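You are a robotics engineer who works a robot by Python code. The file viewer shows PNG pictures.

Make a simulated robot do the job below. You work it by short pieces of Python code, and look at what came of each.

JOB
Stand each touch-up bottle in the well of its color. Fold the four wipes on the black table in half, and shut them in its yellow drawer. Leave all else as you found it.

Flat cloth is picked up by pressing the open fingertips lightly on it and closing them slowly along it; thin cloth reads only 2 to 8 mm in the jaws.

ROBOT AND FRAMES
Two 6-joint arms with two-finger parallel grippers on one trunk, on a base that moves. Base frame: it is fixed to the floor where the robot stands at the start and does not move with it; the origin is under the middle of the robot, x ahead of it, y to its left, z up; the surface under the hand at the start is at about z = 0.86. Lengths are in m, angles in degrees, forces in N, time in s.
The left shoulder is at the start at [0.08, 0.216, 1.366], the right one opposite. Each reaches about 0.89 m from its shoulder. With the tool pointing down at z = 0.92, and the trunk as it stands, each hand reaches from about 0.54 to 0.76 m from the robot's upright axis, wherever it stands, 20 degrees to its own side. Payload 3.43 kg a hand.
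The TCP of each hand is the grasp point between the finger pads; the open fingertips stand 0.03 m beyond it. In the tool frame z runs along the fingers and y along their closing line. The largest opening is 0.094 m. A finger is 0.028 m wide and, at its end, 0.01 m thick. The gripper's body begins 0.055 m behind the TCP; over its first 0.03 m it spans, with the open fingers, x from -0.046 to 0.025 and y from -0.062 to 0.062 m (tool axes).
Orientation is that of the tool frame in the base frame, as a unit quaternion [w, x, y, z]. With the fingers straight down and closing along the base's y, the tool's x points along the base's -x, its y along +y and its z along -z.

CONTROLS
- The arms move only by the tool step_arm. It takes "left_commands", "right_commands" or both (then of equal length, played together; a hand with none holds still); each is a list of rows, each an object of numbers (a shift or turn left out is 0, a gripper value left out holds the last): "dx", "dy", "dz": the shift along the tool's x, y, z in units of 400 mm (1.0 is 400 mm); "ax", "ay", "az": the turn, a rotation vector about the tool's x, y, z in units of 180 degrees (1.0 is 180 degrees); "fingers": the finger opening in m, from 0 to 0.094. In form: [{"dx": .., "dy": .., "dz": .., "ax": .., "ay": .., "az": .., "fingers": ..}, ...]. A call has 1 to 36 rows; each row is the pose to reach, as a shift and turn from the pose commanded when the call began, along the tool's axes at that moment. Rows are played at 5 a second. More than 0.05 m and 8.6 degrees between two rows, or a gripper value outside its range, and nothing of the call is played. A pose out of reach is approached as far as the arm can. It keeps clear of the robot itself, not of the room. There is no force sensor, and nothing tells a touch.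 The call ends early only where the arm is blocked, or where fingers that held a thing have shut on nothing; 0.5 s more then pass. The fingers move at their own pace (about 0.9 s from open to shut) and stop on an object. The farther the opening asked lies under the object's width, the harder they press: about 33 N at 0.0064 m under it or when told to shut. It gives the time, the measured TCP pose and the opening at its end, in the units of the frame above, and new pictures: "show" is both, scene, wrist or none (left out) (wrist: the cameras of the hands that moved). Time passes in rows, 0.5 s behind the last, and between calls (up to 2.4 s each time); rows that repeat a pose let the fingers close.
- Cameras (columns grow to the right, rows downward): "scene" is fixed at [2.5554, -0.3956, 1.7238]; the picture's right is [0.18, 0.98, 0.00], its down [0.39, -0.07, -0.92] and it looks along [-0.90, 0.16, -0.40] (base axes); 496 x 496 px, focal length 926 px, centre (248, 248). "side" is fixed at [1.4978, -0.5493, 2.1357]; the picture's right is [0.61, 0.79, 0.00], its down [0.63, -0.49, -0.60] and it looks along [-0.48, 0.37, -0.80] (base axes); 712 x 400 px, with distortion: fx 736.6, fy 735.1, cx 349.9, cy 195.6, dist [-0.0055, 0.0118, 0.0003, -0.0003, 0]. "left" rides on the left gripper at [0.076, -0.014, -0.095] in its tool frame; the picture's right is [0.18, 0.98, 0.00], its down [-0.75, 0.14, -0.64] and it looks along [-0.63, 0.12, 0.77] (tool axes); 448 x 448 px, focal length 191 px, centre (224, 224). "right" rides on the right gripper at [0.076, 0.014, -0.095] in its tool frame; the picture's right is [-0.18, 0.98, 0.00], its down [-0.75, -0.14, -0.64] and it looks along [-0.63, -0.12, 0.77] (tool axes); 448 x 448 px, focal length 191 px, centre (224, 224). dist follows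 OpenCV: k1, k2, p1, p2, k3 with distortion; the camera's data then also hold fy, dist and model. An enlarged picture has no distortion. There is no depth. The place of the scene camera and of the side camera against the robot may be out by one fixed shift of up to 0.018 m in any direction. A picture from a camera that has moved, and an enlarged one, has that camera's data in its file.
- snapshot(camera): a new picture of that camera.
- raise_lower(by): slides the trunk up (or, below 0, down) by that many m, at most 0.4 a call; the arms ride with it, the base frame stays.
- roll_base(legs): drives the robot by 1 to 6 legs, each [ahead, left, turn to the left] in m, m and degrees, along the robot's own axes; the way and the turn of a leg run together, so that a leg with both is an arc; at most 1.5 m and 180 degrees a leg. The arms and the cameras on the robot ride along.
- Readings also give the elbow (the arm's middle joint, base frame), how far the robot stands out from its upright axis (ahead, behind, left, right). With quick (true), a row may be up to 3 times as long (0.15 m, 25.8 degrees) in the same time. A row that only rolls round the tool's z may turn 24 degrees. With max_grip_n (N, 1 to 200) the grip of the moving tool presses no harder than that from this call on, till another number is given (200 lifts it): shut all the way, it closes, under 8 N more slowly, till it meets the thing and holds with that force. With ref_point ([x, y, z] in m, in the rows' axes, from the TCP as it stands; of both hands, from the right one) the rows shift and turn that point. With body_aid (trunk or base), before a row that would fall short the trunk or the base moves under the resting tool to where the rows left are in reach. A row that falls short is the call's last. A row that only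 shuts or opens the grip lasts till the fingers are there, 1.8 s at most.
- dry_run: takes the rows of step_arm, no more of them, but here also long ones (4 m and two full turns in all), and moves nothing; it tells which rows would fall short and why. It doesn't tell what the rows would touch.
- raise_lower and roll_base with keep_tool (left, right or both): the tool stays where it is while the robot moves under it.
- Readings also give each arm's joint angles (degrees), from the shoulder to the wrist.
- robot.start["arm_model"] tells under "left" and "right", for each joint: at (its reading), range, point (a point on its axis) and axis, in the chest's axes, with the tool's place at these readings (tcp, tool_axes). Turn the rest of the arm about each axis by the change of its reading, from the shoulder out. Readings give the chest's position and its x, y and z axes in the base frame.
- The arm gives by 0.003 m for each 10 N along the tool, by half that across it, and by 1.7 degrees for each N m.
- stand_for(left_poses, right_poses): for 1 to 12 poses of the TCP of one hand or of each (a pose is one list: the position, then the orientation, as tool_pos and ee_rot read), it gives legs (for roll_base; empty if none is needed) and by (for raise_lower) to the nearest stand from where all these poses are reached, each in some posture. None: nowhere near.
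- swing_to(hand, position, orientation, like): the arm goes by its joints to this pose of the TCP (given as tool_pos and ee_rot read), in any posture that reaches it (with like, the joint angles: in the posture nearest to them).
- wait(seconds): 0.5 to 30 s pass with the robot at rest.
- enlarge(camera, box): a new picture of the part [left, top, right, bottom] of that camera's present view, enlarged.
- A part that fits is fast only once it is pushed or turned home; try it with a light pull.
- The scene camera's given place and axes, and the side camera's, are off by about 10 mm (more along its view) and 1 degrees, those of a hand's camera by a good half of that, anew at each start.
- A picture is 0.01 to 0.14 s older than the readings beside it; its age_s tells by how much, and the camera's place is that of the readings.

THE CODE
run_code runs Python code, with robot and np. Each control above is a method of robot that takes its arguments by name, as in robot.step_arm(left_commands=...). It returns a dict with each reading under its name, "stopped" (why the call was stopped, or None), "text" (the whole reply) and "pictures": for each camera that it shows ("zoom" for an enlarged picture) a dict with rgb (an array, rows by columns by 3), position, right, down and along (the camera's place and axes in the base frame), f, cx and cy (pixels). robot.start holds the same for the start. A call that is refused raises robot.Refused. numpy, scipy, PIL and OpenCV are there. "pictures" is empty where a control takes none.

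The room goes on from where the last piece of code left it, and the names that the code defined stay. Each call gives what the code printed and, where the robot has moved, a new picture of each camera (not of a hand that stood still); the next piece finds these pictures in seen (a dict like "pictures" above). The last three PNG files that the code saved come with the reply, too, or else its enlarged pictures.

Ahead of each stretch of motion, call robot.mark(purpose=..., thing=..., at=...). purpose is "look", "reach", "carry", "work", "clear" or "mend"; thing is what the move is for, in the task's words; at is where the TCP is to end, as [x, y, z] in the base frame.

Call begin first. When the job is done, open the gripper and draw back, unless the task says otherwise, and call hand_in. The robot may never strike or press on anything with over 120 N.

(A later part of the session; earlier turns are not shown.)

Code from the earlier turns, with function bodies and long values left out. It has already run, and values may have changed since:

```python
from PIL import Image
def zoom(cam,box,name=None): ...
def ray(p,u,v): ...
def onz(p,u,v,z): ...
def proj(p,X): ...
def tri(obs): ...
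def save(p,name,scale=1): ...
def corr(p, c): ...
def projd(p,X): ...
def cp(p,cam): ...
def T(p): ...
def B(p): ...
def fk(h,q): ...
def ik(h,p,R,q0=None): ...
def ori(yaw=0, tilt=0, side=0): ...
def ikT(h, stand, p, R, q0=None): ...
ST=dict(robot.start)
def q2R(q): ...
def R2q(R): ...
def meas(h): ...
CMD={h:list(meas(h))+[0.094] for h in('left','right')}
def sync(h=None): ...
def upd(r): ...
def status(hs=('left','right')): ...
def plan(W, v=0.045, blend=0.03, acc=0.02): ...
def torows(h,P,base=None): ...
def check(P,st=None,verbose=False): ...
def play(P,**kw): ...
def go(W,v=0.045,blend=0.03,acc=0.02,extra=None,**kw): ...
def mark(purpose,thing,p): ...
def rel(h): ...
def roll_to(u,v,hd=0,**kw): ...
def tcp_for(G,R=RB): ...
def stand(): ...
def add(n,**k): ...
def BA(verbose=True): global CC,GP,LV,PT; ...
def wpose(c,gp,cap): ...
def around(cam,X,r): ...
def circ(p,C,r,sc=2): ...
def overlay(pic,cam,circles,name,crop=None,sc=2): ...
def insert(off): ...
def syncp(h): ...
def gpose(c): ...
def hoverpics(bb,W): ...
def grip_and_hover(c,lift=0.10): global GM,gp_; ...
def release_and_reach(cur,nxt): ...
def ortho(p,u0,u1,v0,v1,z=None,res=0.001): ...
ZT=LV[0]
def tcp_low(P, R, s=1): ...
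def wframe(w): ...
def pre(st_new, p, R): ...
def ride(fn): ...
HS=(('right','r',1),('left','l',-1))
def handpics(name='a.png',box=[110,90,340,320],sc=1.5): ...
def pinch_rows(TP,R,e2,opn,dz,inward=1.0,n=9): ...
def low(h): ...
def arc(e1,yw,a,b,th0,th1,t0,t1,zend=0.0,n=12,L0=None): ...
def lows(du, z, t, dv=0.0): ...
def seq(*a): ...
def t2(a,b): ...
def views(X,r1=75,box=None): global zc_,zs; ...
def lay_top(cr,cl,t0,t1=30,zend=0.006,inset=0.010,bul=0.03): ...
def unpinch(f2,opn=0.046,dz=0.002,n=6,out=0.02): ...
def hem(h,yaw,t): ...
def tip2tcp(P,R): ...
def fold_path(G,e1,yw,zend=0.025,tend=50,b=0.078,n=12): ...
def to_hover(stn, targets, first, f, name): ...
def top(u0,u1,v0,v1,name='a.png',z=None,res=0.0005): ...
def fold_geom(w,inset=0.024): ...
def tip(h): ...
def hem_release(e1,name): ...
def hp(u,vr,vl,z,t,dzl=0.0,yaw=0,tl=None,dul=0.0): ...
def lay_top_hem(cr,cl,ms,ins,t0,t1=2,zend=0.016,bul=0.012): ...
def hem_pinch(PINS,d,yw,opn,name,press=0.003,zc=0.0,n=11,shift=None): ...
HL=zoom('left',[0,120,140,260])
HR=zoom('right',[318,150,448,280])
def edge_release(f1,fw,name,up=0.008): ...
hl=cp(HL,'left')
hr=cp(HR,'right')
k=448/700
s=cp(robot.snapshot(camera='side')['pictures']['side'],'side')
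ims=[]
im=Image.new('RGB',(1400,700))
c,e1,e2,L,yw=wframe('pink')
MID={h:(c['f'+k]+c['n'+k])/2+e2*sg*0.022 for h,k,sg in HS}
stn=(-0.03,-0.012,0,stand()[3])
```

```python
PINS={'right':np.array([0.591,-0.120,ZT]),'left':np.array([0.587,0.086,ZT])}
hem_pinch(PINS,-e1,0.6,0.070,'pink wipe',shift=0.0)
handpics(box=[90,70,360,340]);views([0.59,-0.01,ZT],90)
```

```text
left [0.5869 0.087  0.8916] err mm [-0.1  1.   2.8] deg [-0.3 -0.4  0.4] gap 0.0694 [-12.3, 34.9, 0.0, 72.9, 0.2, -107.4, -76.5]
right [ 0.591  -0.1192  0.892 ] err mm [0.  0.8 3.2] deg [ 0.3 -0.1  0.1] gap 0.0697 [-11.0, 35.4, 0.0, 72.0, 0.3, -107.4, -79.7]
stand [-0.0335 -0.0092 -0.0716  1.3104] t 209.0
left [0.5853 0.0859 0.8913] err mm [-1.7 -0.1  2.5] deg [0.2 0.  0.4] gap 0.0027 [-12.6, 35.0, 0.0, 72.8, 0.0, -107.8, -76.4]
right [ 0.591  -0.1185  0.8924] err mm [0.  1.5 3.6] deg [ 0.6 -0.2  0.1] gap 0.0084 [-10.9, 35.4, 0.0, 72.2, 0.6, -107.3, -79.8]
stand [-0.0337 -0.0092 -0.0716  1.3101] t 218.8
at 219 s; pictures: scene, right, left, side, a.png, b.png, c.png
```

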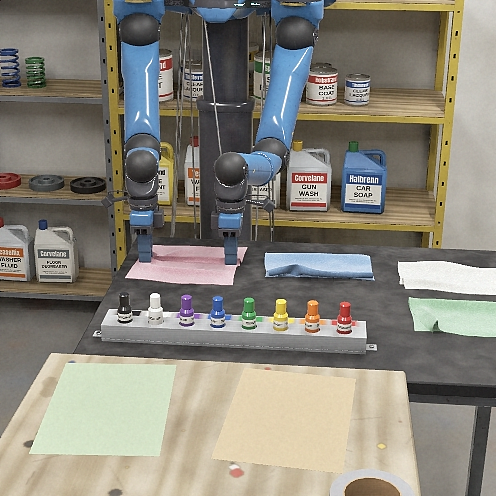

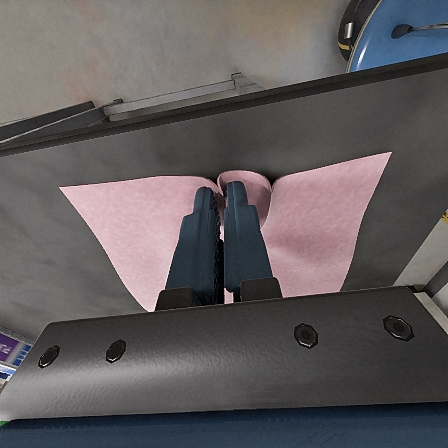

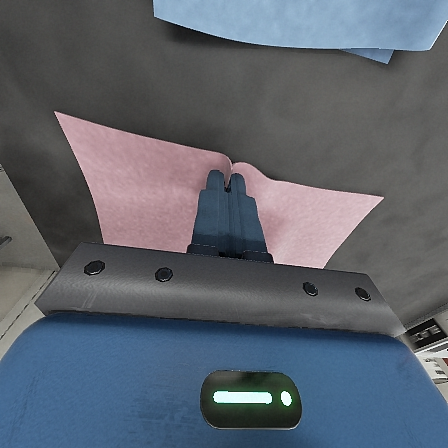

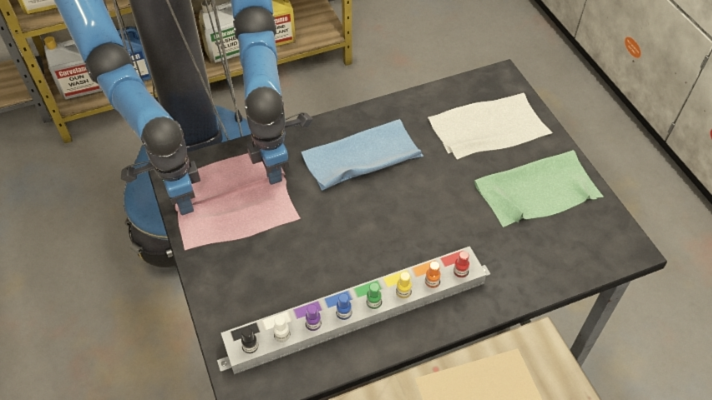

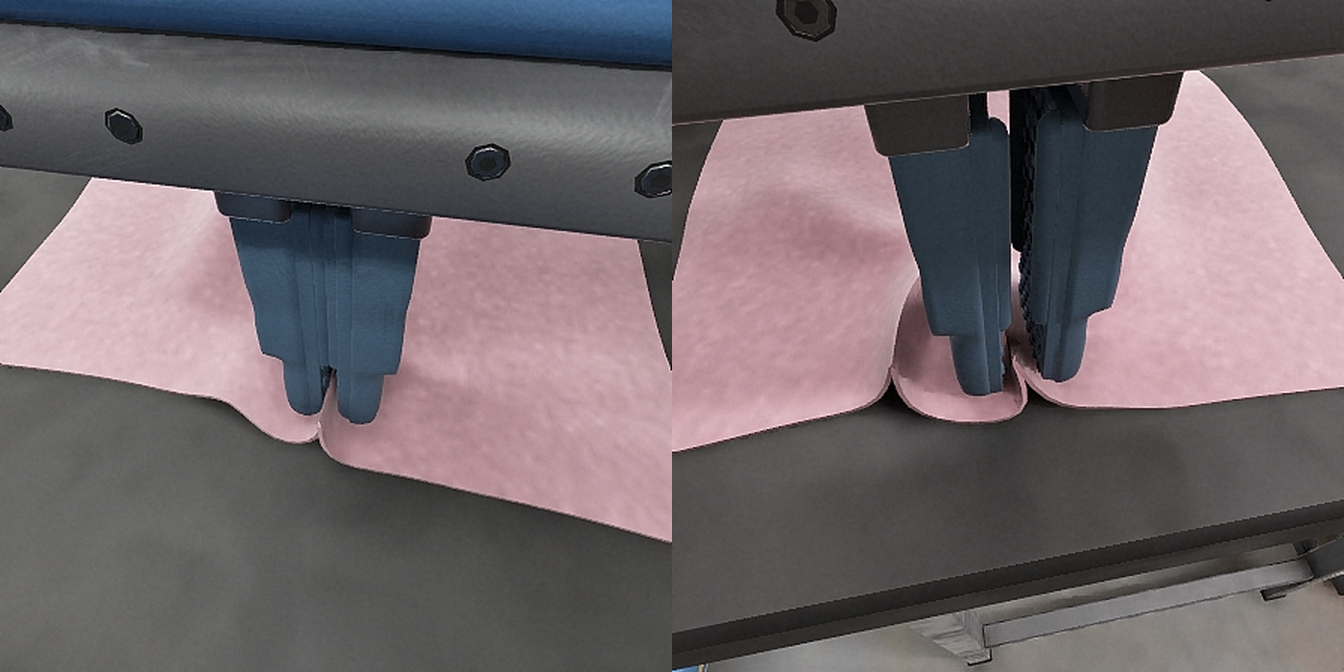

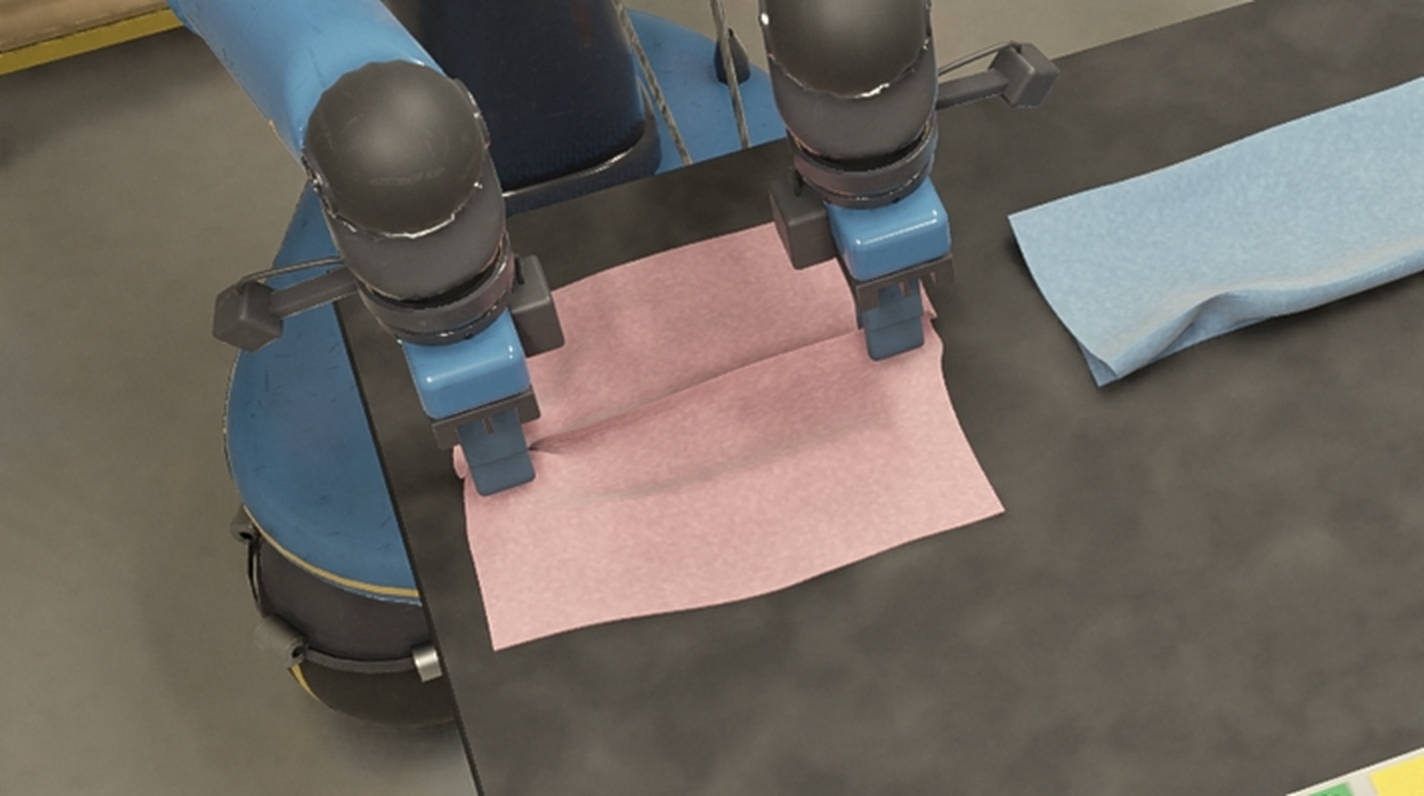

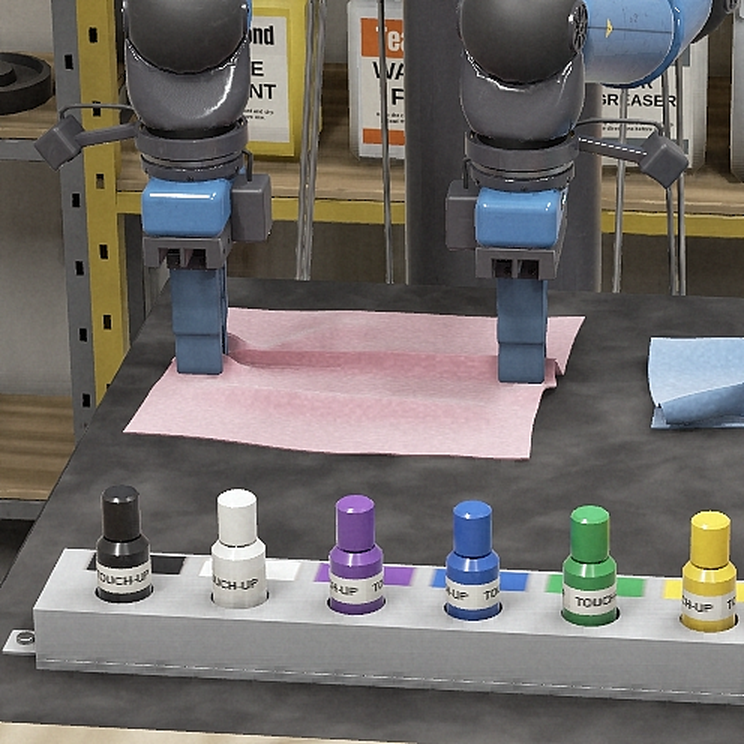

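```python
L_=cp(seen['left'],'left');R_=cp(seen['right'],'right')
print('left near',T(onz(L_,55,112,ZT)),'far',T(onz(L_,384,197,ZT)))
print('right near',T(onz(R_,392,152,ZT)),'far',T(onz(R_,60,187,ZT)))
im=Image.new('RGB',(1400,700))
for i,(h,b) in enumerate((('left',[180,120,280,220]),('right',[190,130,290,230]))):
    im.paste(Image.fromarray(zoom(h,b)['rgb'].astype('uint8')).rotate(180).resize((700,700),Image.LANCZOS),(700*i,0))
im.save('a.png')
```

```text
left near [0.4808 0.1154 0.8618] far [0.7081 0.1027 0.8618]
right near [ 0.4894 -0.1339  0.8618] far [ 0.6925 -0.1476  0.8618]
at 219 s; pictures: a.png
```

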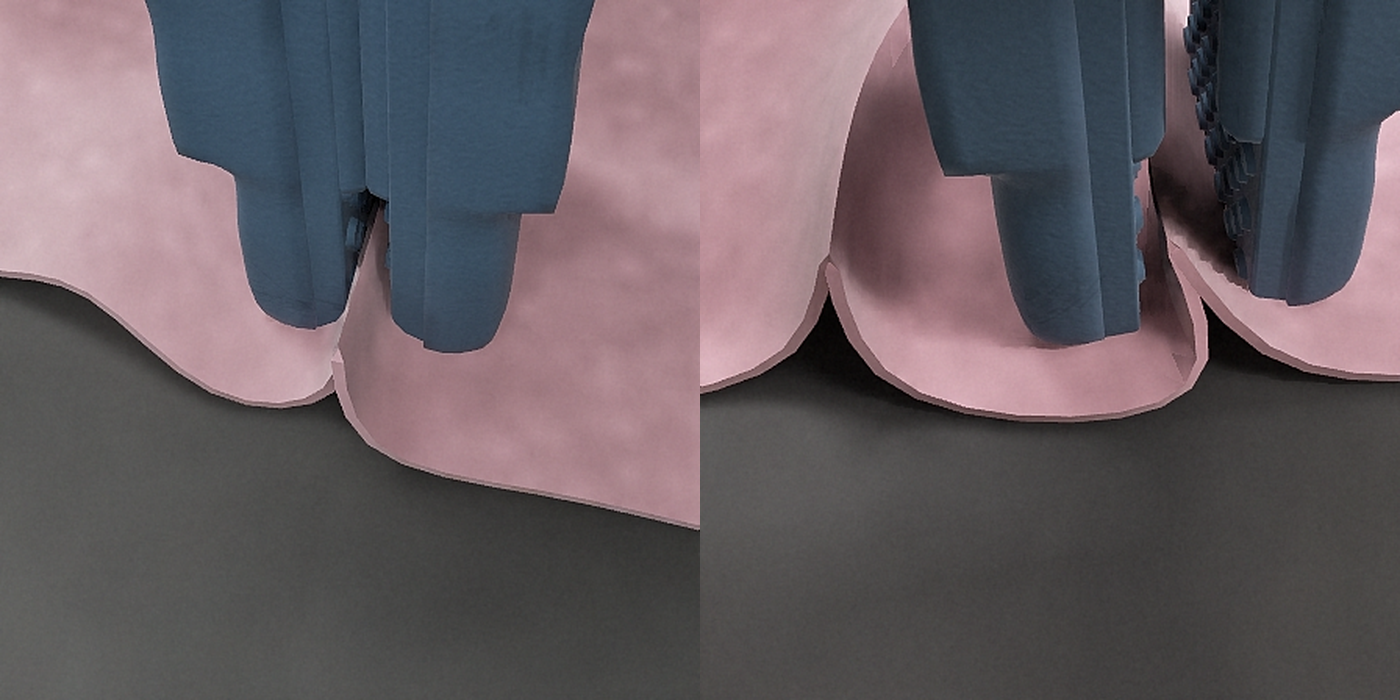

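```python
p,R,_=CMD['left'];p=p.copy()
mark('mend','pink wipe',p+[0.018,0,0.014])
rows=[(p+[-0.012*t,0,0.0015],R,0.004+0.060*t) for t in np.linspace(0,1,7)[1:]]
rows+=[(p+[-0.012,0,0.003],R,0.064),(p+[-0.011,0,0.012],R,0.064),(p+[-0.002,0,0.020],R,0.060),(p+[0.012,0,0.020],R,0.056),(p+[0.018,0,0.016],R,0.056)]
play({'left':rows});status()
handpics(box=[40,60,400,420])
```

```text
left [0.6043 0.0873 0.9048] err mm [-0.7  1.3  0. ] deg [-0.1 -0.1  0.6] gap 0.0564 [-12.0, 38.6, 0.0, 68.8, 0.1, -107.3, -76.7]
right [ 0.5912 -0.1183  0.8923] err mm [0.2 1.7 3.5] deg [ 0.3 -0.2  0.4] gap 0.0084 [-11.0, 35.4, 0.0, 72.2, 0.3, -107.4, -79.9]
stand [-0.0331 -0.0089 -0.0716  1.3101] t 221.4
at 221 s; pictures: scene, left, side, a.png
```

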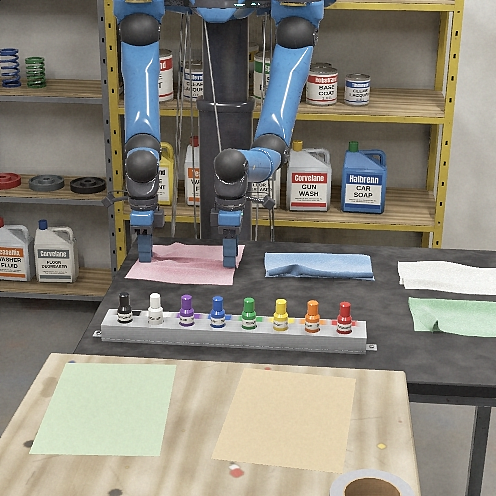

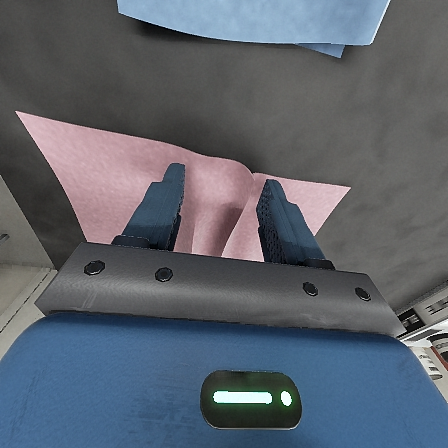

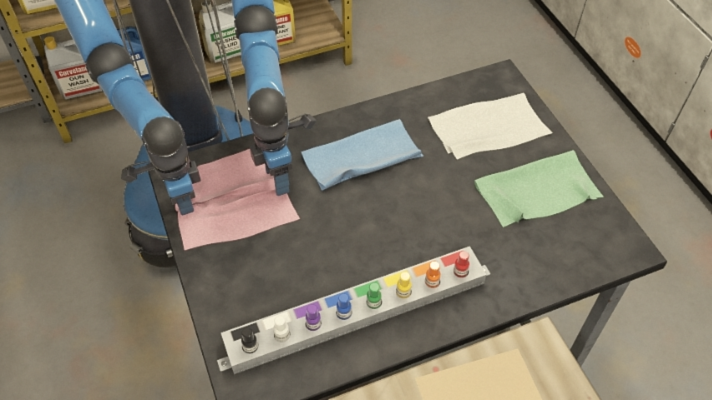

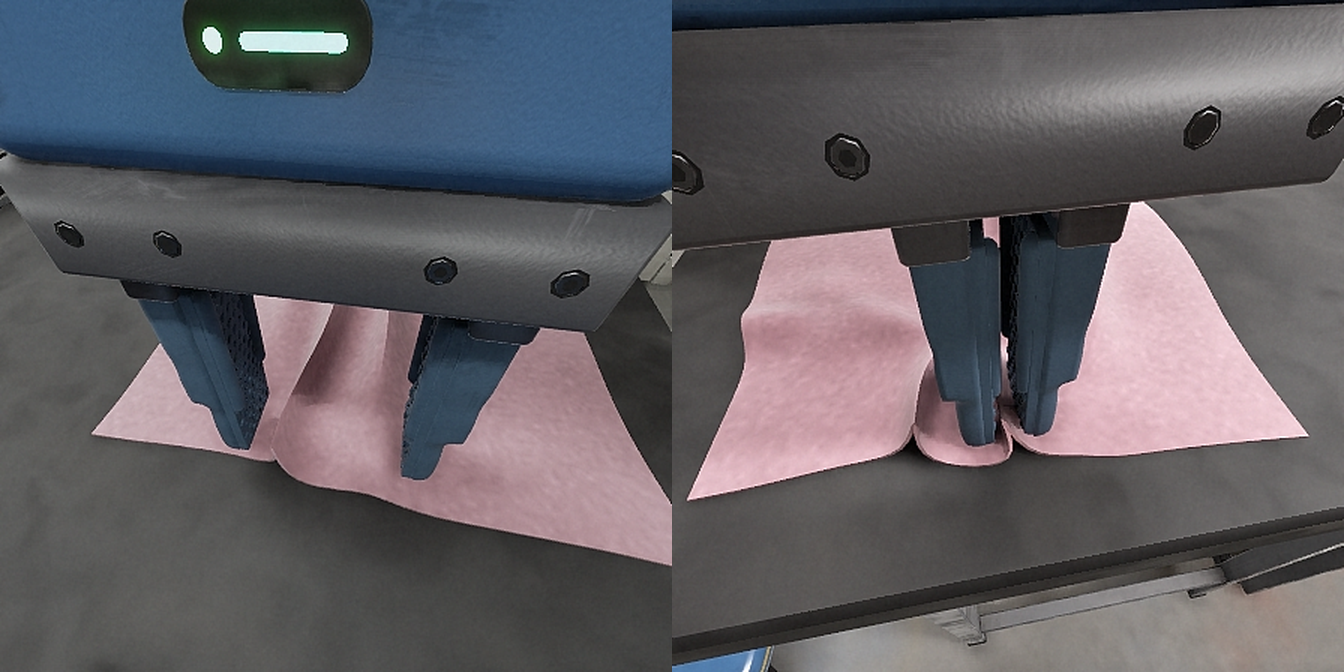

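```python
L_=cp(seen['left'],'left')
print('left near',T(onz(L_,15,111,ZT)),'far',T(onz(L_,351,187,ZT)))
for px in((253,174),(242,215),(222,257),(205,156),(180,147)):
    print(px,[np.round(T(onz(L_,*px,ZT+z)),4) for z in(0,0.01,0.02)])
z=zoom('left',[160,120,320,280]);Image.fromarray(z['rgb'].astype('uint8')).resize((800,800),Image.LANCZOS).save('a.png')
views([0.6,0.06,ZT],40)
```

```text
left near [0.4661 0.1074 0.8618] far [0.7079 0.1016 0.8618]
(253, 174) [array([0.6253, 0.0965, 0.8618]), array([0.6227, 0.101 , 0.8718]), array([0.62  , 0.1054, 0.8818])]
(242, 215) [array([0.6277, 0.0556, 0.8618]), array([0.6248, 0.063 , 0.8718]), array([0.622 , 0.0704, 0.8818])]
(222, 257) [array([ 0.6215, -0.0067,  0.8618]), array([0.6191, 0.0052, 0.8718]), array([0.6167, 0.0172, 0.8818])]
(205, 156) [array([0.5867, 0.1031, 0.8618]), array([0.5868, 0.107 , 0.8718]), array([0.587 , 0.111 , 0.8818])]
(180, 147) [array([0.5685, 0.1059, 0.8618]), array([0.57  , 0.1097, 0.8718]), array([0.5714, 0.1135, 0.8818])]
at 221 s; pictures: a.png, b.png, c.png
```

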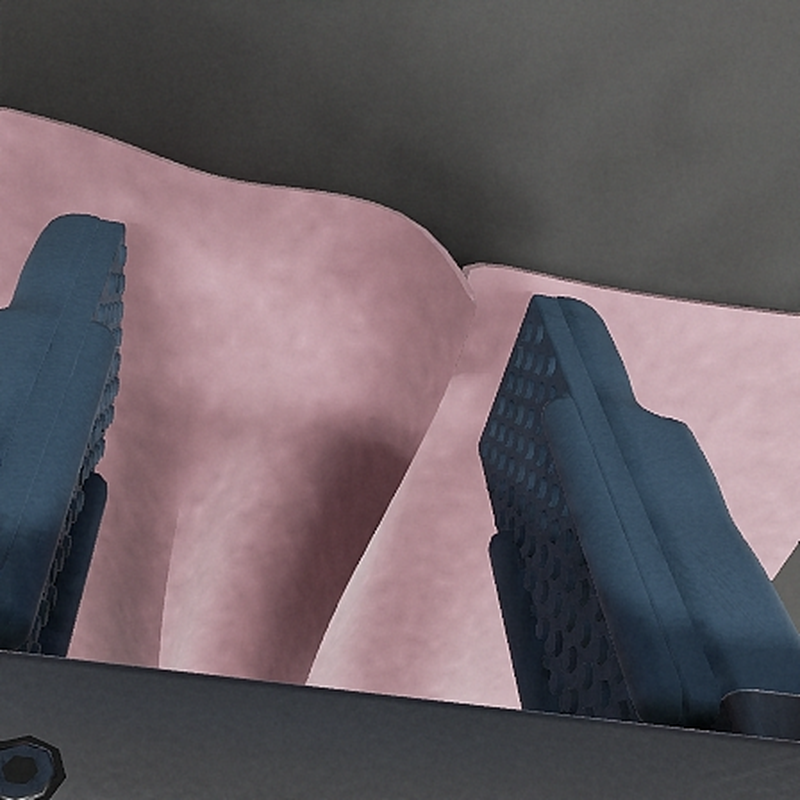

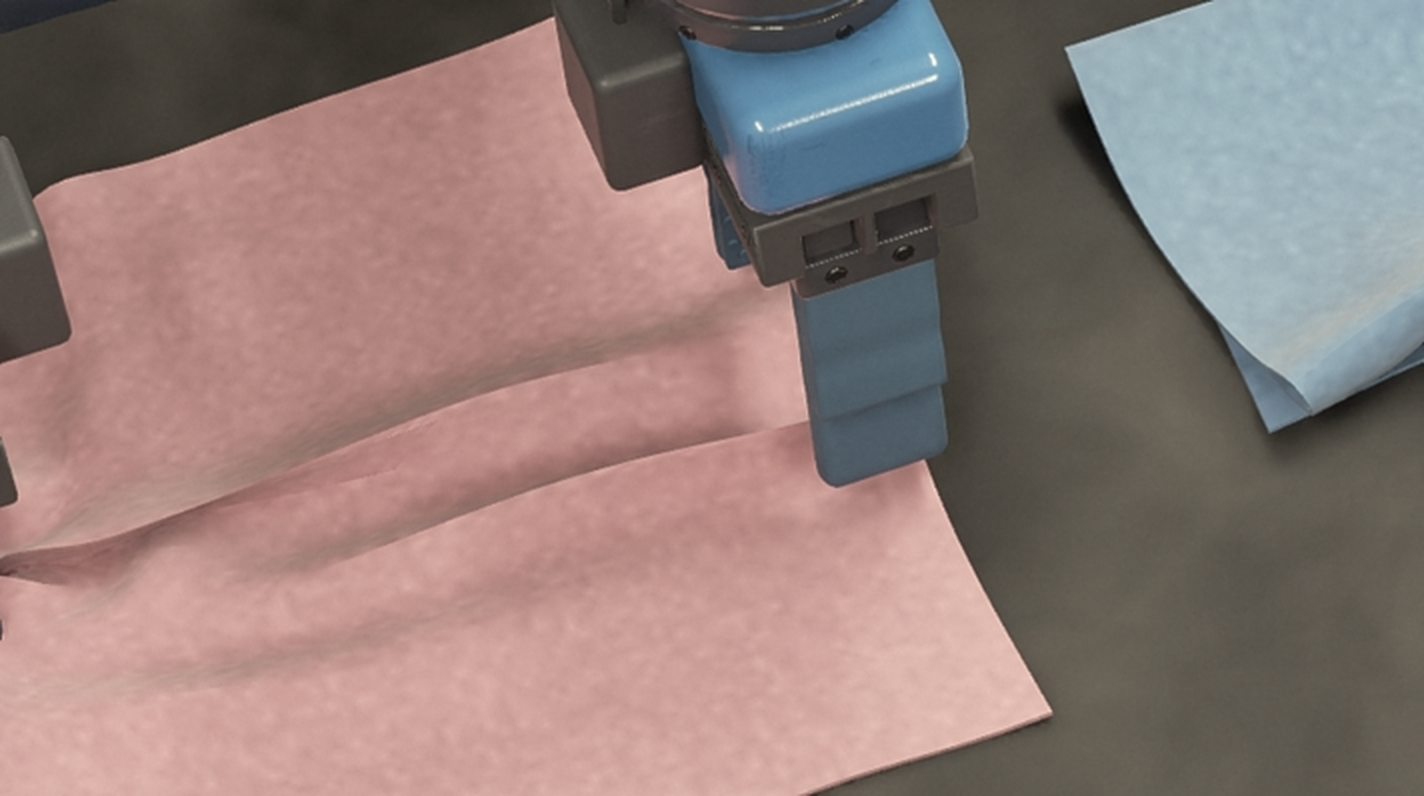

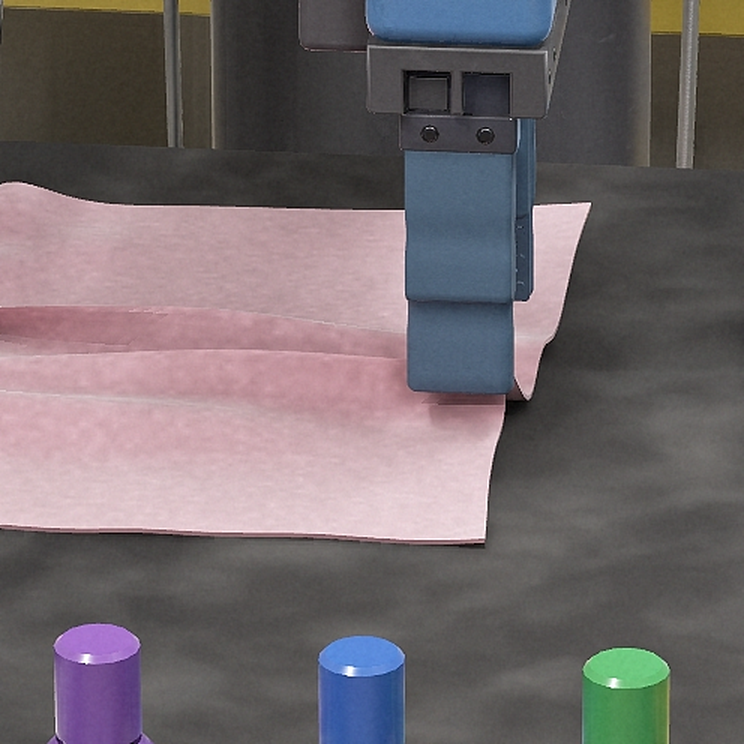

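```python
R=CMD['left'][1]
def tp(u,v,z): return tip2tcp([u,v,ZT+z],R)
mark('mend','pink wipe',tp(0.611,0.084,-0.003))
rows=[(tp(u,0.084,z),R,0.056) for u,z in((0.603,0.026),(0.593,0.031),(0.589,0.026),(0.591,0.019),(0.598,0.013),(0.605,0.007),(0.610,0.001),(0.611,-0.003))]
play({'left':rows});status()
z=zoom('left',[130,90,330,290]);Image.fromarray(z['rgb'].astype('uint8')).resize((800,800),Image.LANCZOS).save('a.png')
views([0.6,0.03,ZT],50)
```

```text
left [0.6097 0.0851 0.8921] err mm [-1.3  1.1  3.3] deg [-0.1 -0.3  0.6] gap 0.0559 [-12.1, 39.3, 0.0, 65.1, 0.1, -104.2, -76.7]
right [ 0.591  -0.1184  0.8924] err mm [0.  1.6 3.6] deg [ 0.4 -0.3  0.4] gap 0.0084 [-11.0, 35.4, 0.0, 72.1, 0.3, -107.3, -79.9]
stand [-0.0339 -0.009  -0.066   1.3102] t 223.2
at 223 s; pictures: scene, left, side, a.png, b.png, c.png
```

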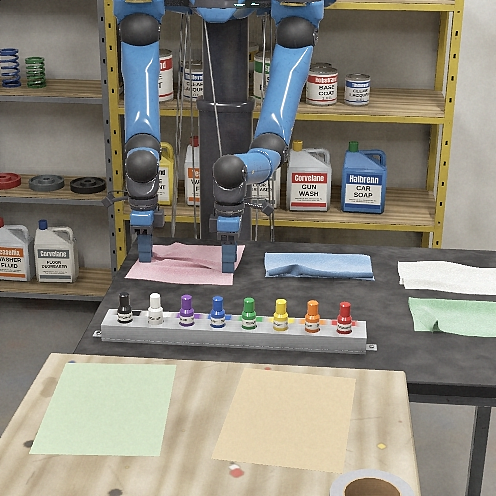

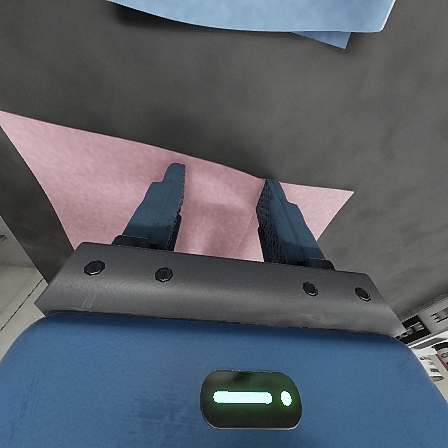

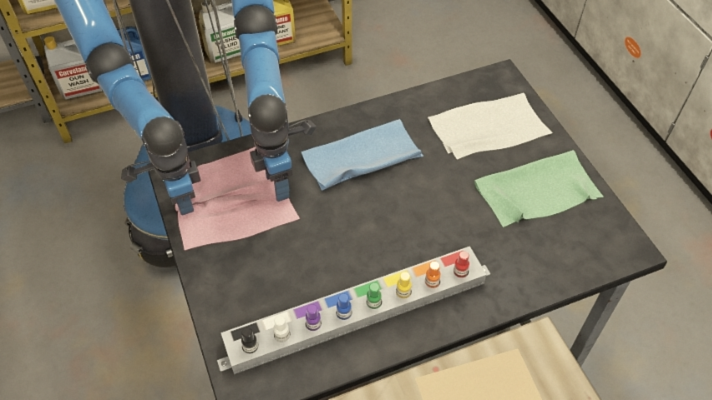

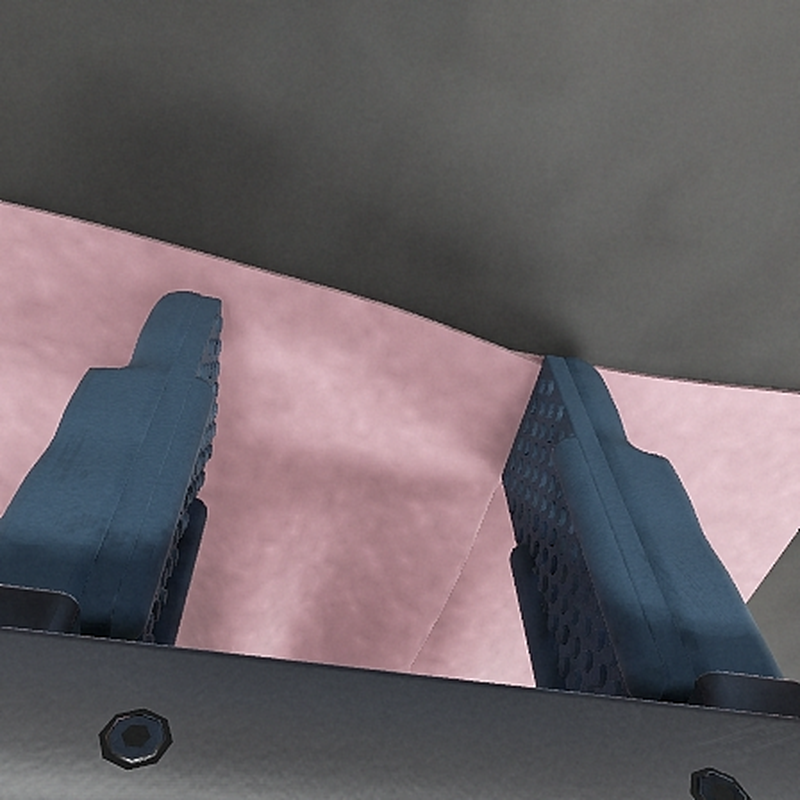

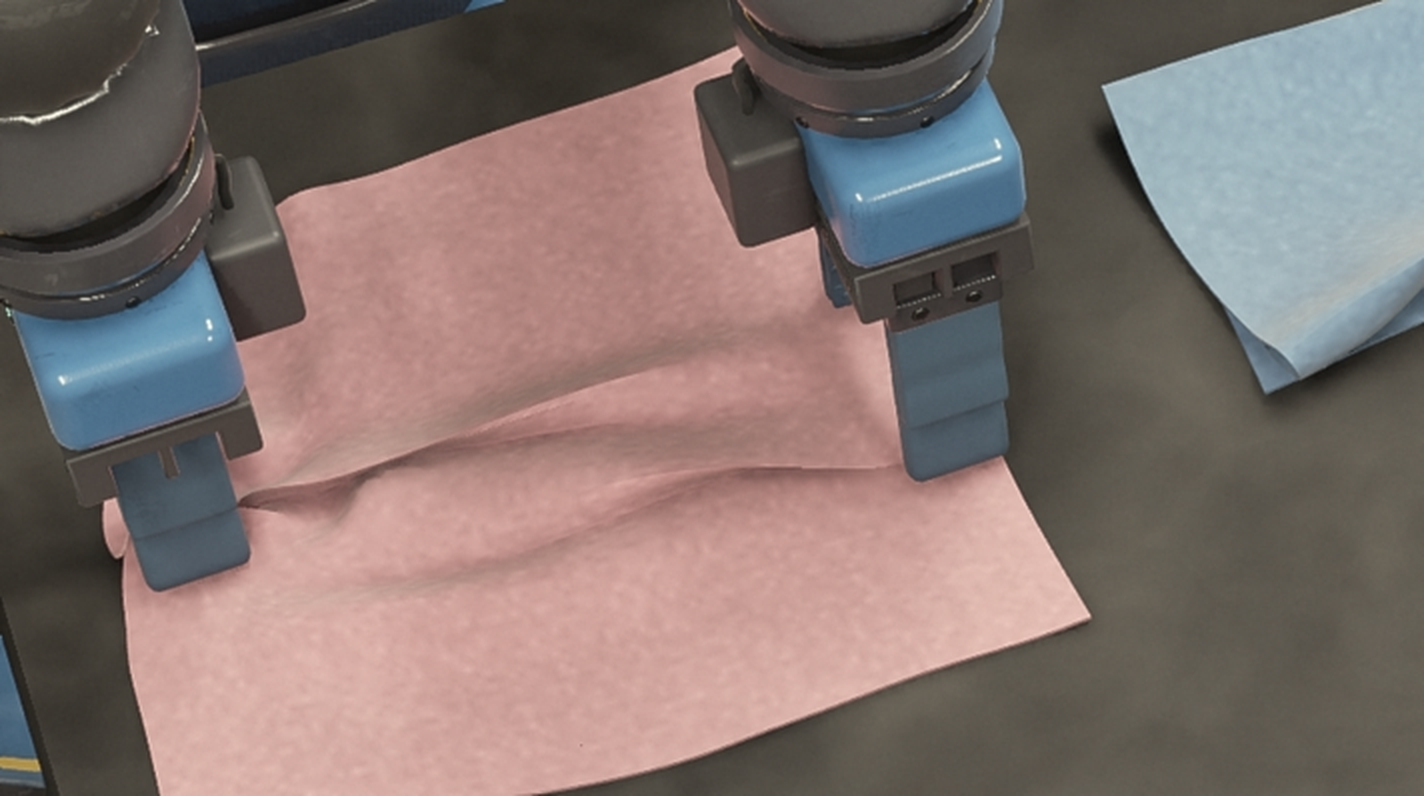

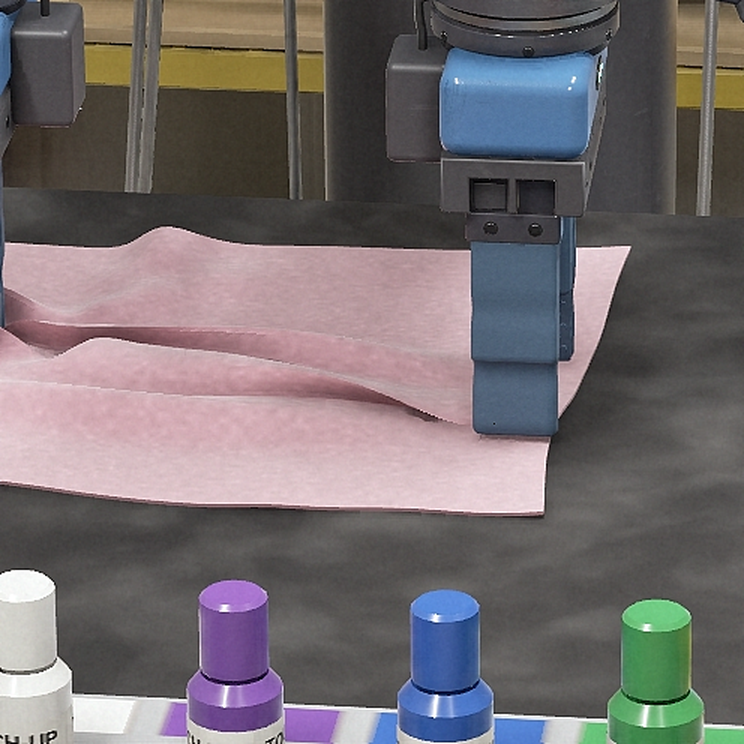

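```python
p,R,_=CMD['left'];p=p.copy();n=9
fs=list(np.linspace(0.056,0.010,n)[1:])+[0,0,0]
mark('mend','pink wipe',p+[-0.008,0,0])
play({'left':[(p+np.array([-0.008,0,0])*min(1,i/n),R,float(f)) for i,f in enumerate(fs)]});status()
z=zoom('left',[150,100,310,260]);Image.fromarray(z['rgb'].astype('uint8')).resize((800,800),Image.LANCZOS).save('a.png')
views([0.6,0.0,ZT],60)
```

```text
left [0.6042 0.085  0.8924] err mm [1.2 1.  3.6] deg [-0.3 -0.5  0.8] gap 0.0 [-12.2, 38.0, 0.0, 67.6, 0.2, -105.0, -76.4]
right [ 0.5911 -0.1183  0.8924] err mm [0.1 1.7 3.6] deg [ 0.3 -0.2  0.4] gap 0.0084 [-11.0, 35.4, 0.0, 72.2, 0.3, -107.4, -79.9]
stand [-0.0333 -0.009  -0.0716  1.3101] t 231.7
at 232 s; pictures: scene, left, side, a.png, b.png, c.png
```

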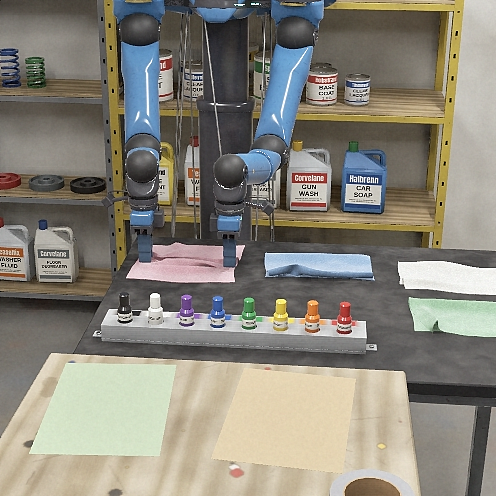

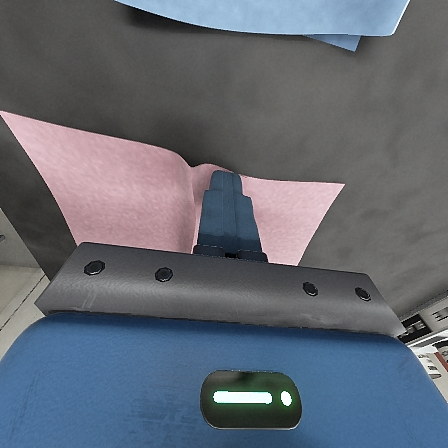

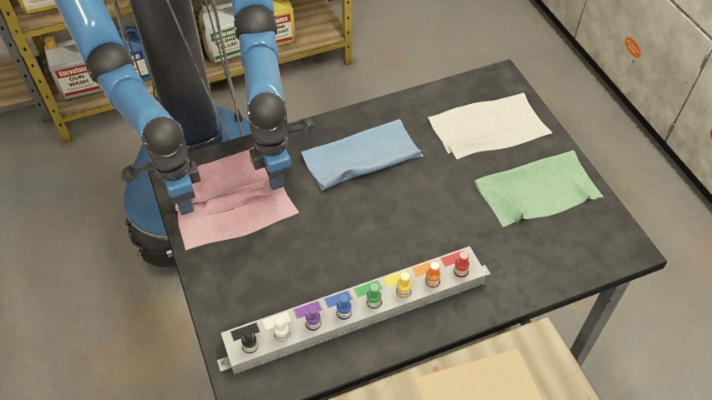

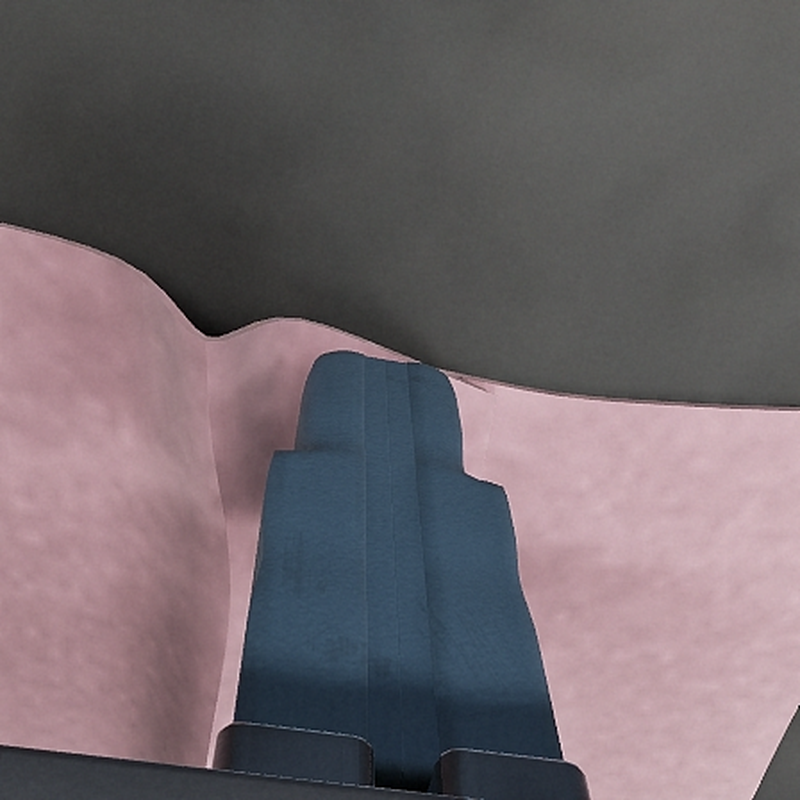

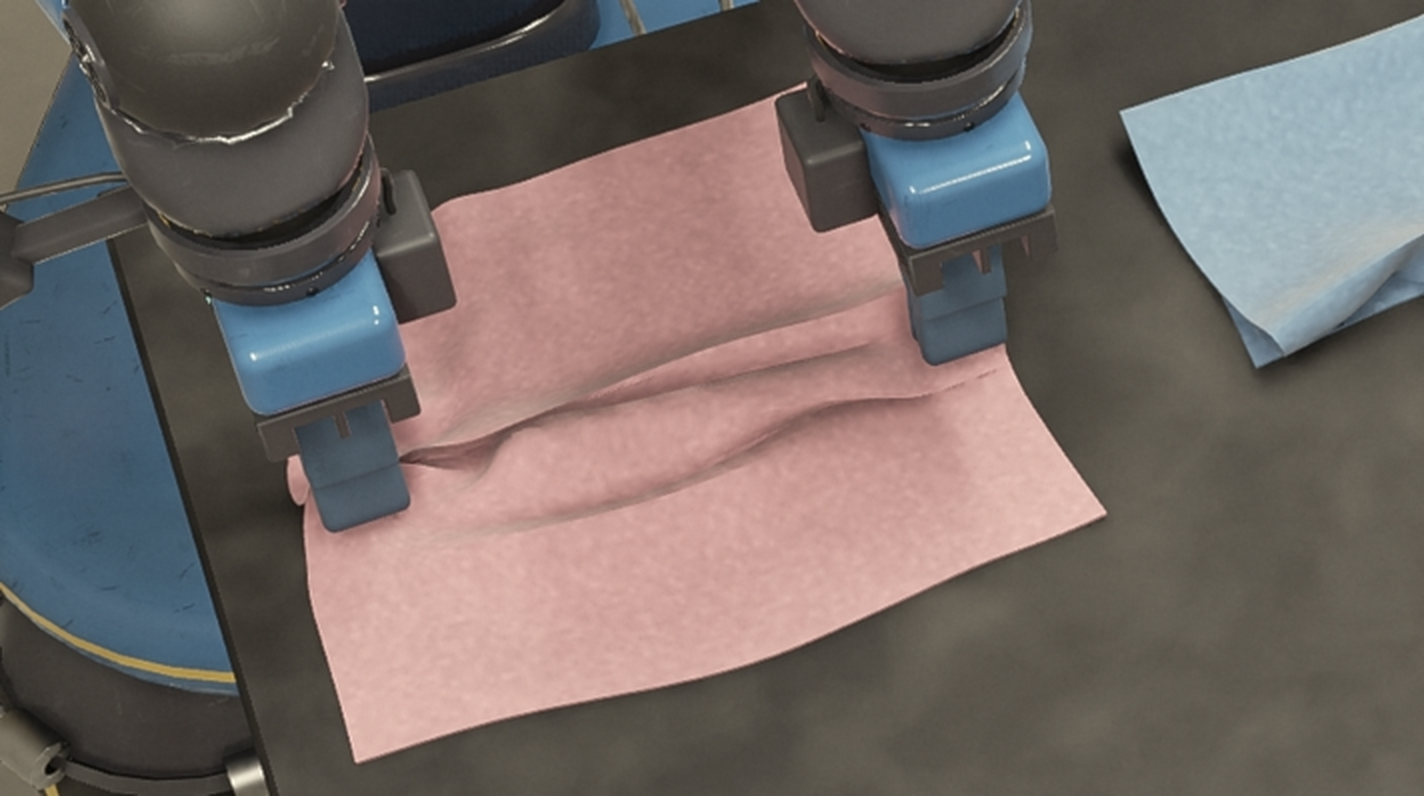

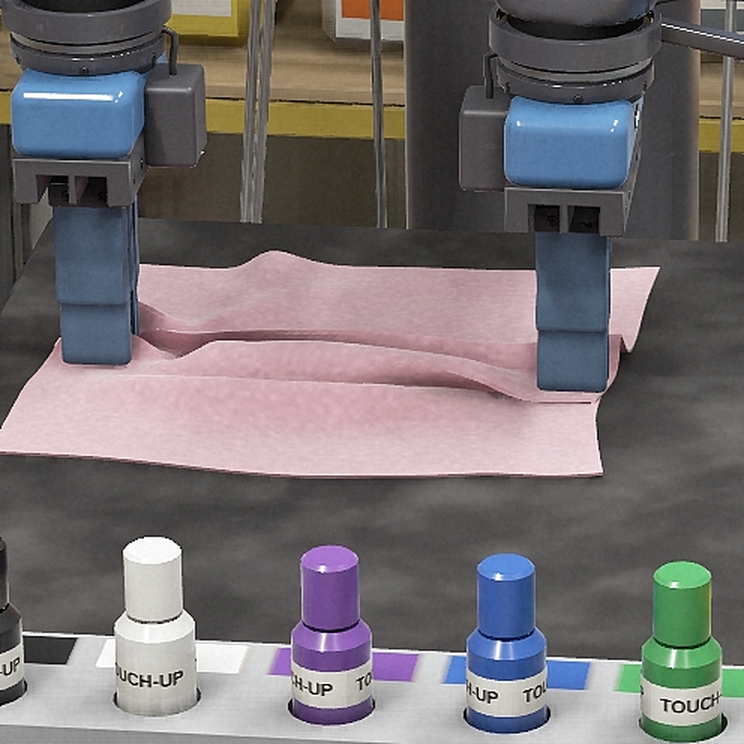

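```python
Rl=CMD['left'][1];pr,Rr,_=CMD['right'];pr=pr.copy()
def tl(u,z,v=0.082): return tip2tcp([u,v,ZT+z],Rl)
mark('mend','pink wipe',tl(0.655,0.02))
Lr=[(tl(0.604,0.008,0.084),0.004),(tl(0.614,0.014),0.028),(tl(0.627,0.014),0.054),(tl(0.627,0.006),0.054),(tl(0.627,-0.002),0.054)]
Lr+=[(tl(0.627-0.017*t,-0.002),0.054+0.034*t) for t in np.linspace(0,1,6)[1:]]
Lr+=[(tl(0.610,0.002),0.088),(tl(0.612,0.016),0.088),(tl(0.626,0.028),0.082),(tl(0.645,0.028),0.074),(tl(0.656,0.024),0.068)]
def tr(u,z,v=-0.120): return tip2tcp([u,v,ZT+z],Rr)
Rw=[(tr(0.591,-0.003),0.0)]*5+[(tr(0.591-0.012*t,-0.001),0.008+0.024*t) for t in np.linspace(0,1,6)[1:]]
Rw+=[(tr(0.579,0.008),0.032),(tr(0.584,0.028),0.036),(tr(0.606,0.038),0.05),(tr(0.636,0.034),0.064),(tr(0.652,0.024),0.068)]
P={'left':[(p,Rl,f) for p,f in Lr],'right':[(p,Rr,f) for p,f in Rw]}
assert check(P,verbose=True)
play(P);status()
handpics(box=[40,60,400,420]);views([0.6,0.0,ZT],70)
```

```text
left rows 15 worst 0.0 min [ -12.   39.    0.   49.    0. -106.  -78.] max [-11.  50.   0.  68.   0. -99. -77.] elbow z 1.051
right rows 15 worst 0.0 min [ -11.   33.    0.   52.   -0. -113.  -81.] max [ -10.   48.    0.   77.   -0. -101.  -79.] elbow z 1.028
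left [0.656  0.0835 0.9156] err mm [ 0.   1.5 -0.2] deg [ 0.1 -0.2  0.6] gap 0.0683 [-11.4, 49.7, 0.0, 49.9, -0.2, -99.5, -77.2]
right [ 0.6533 -0.1182  0.9154] err mm [ 1.3  1.8 -0.4] deg [0.2 0.  0.1] gap 0.0675 [-10.0, 48.5, 0.0, 52.2, 0.1, -100.7, -80.8]
stand [-0.0321 -0.0091 -0.0716  1.3101] t 235.8
at 236 s; pictures: scene, right, left, side, a.png, b.png, c.png
```

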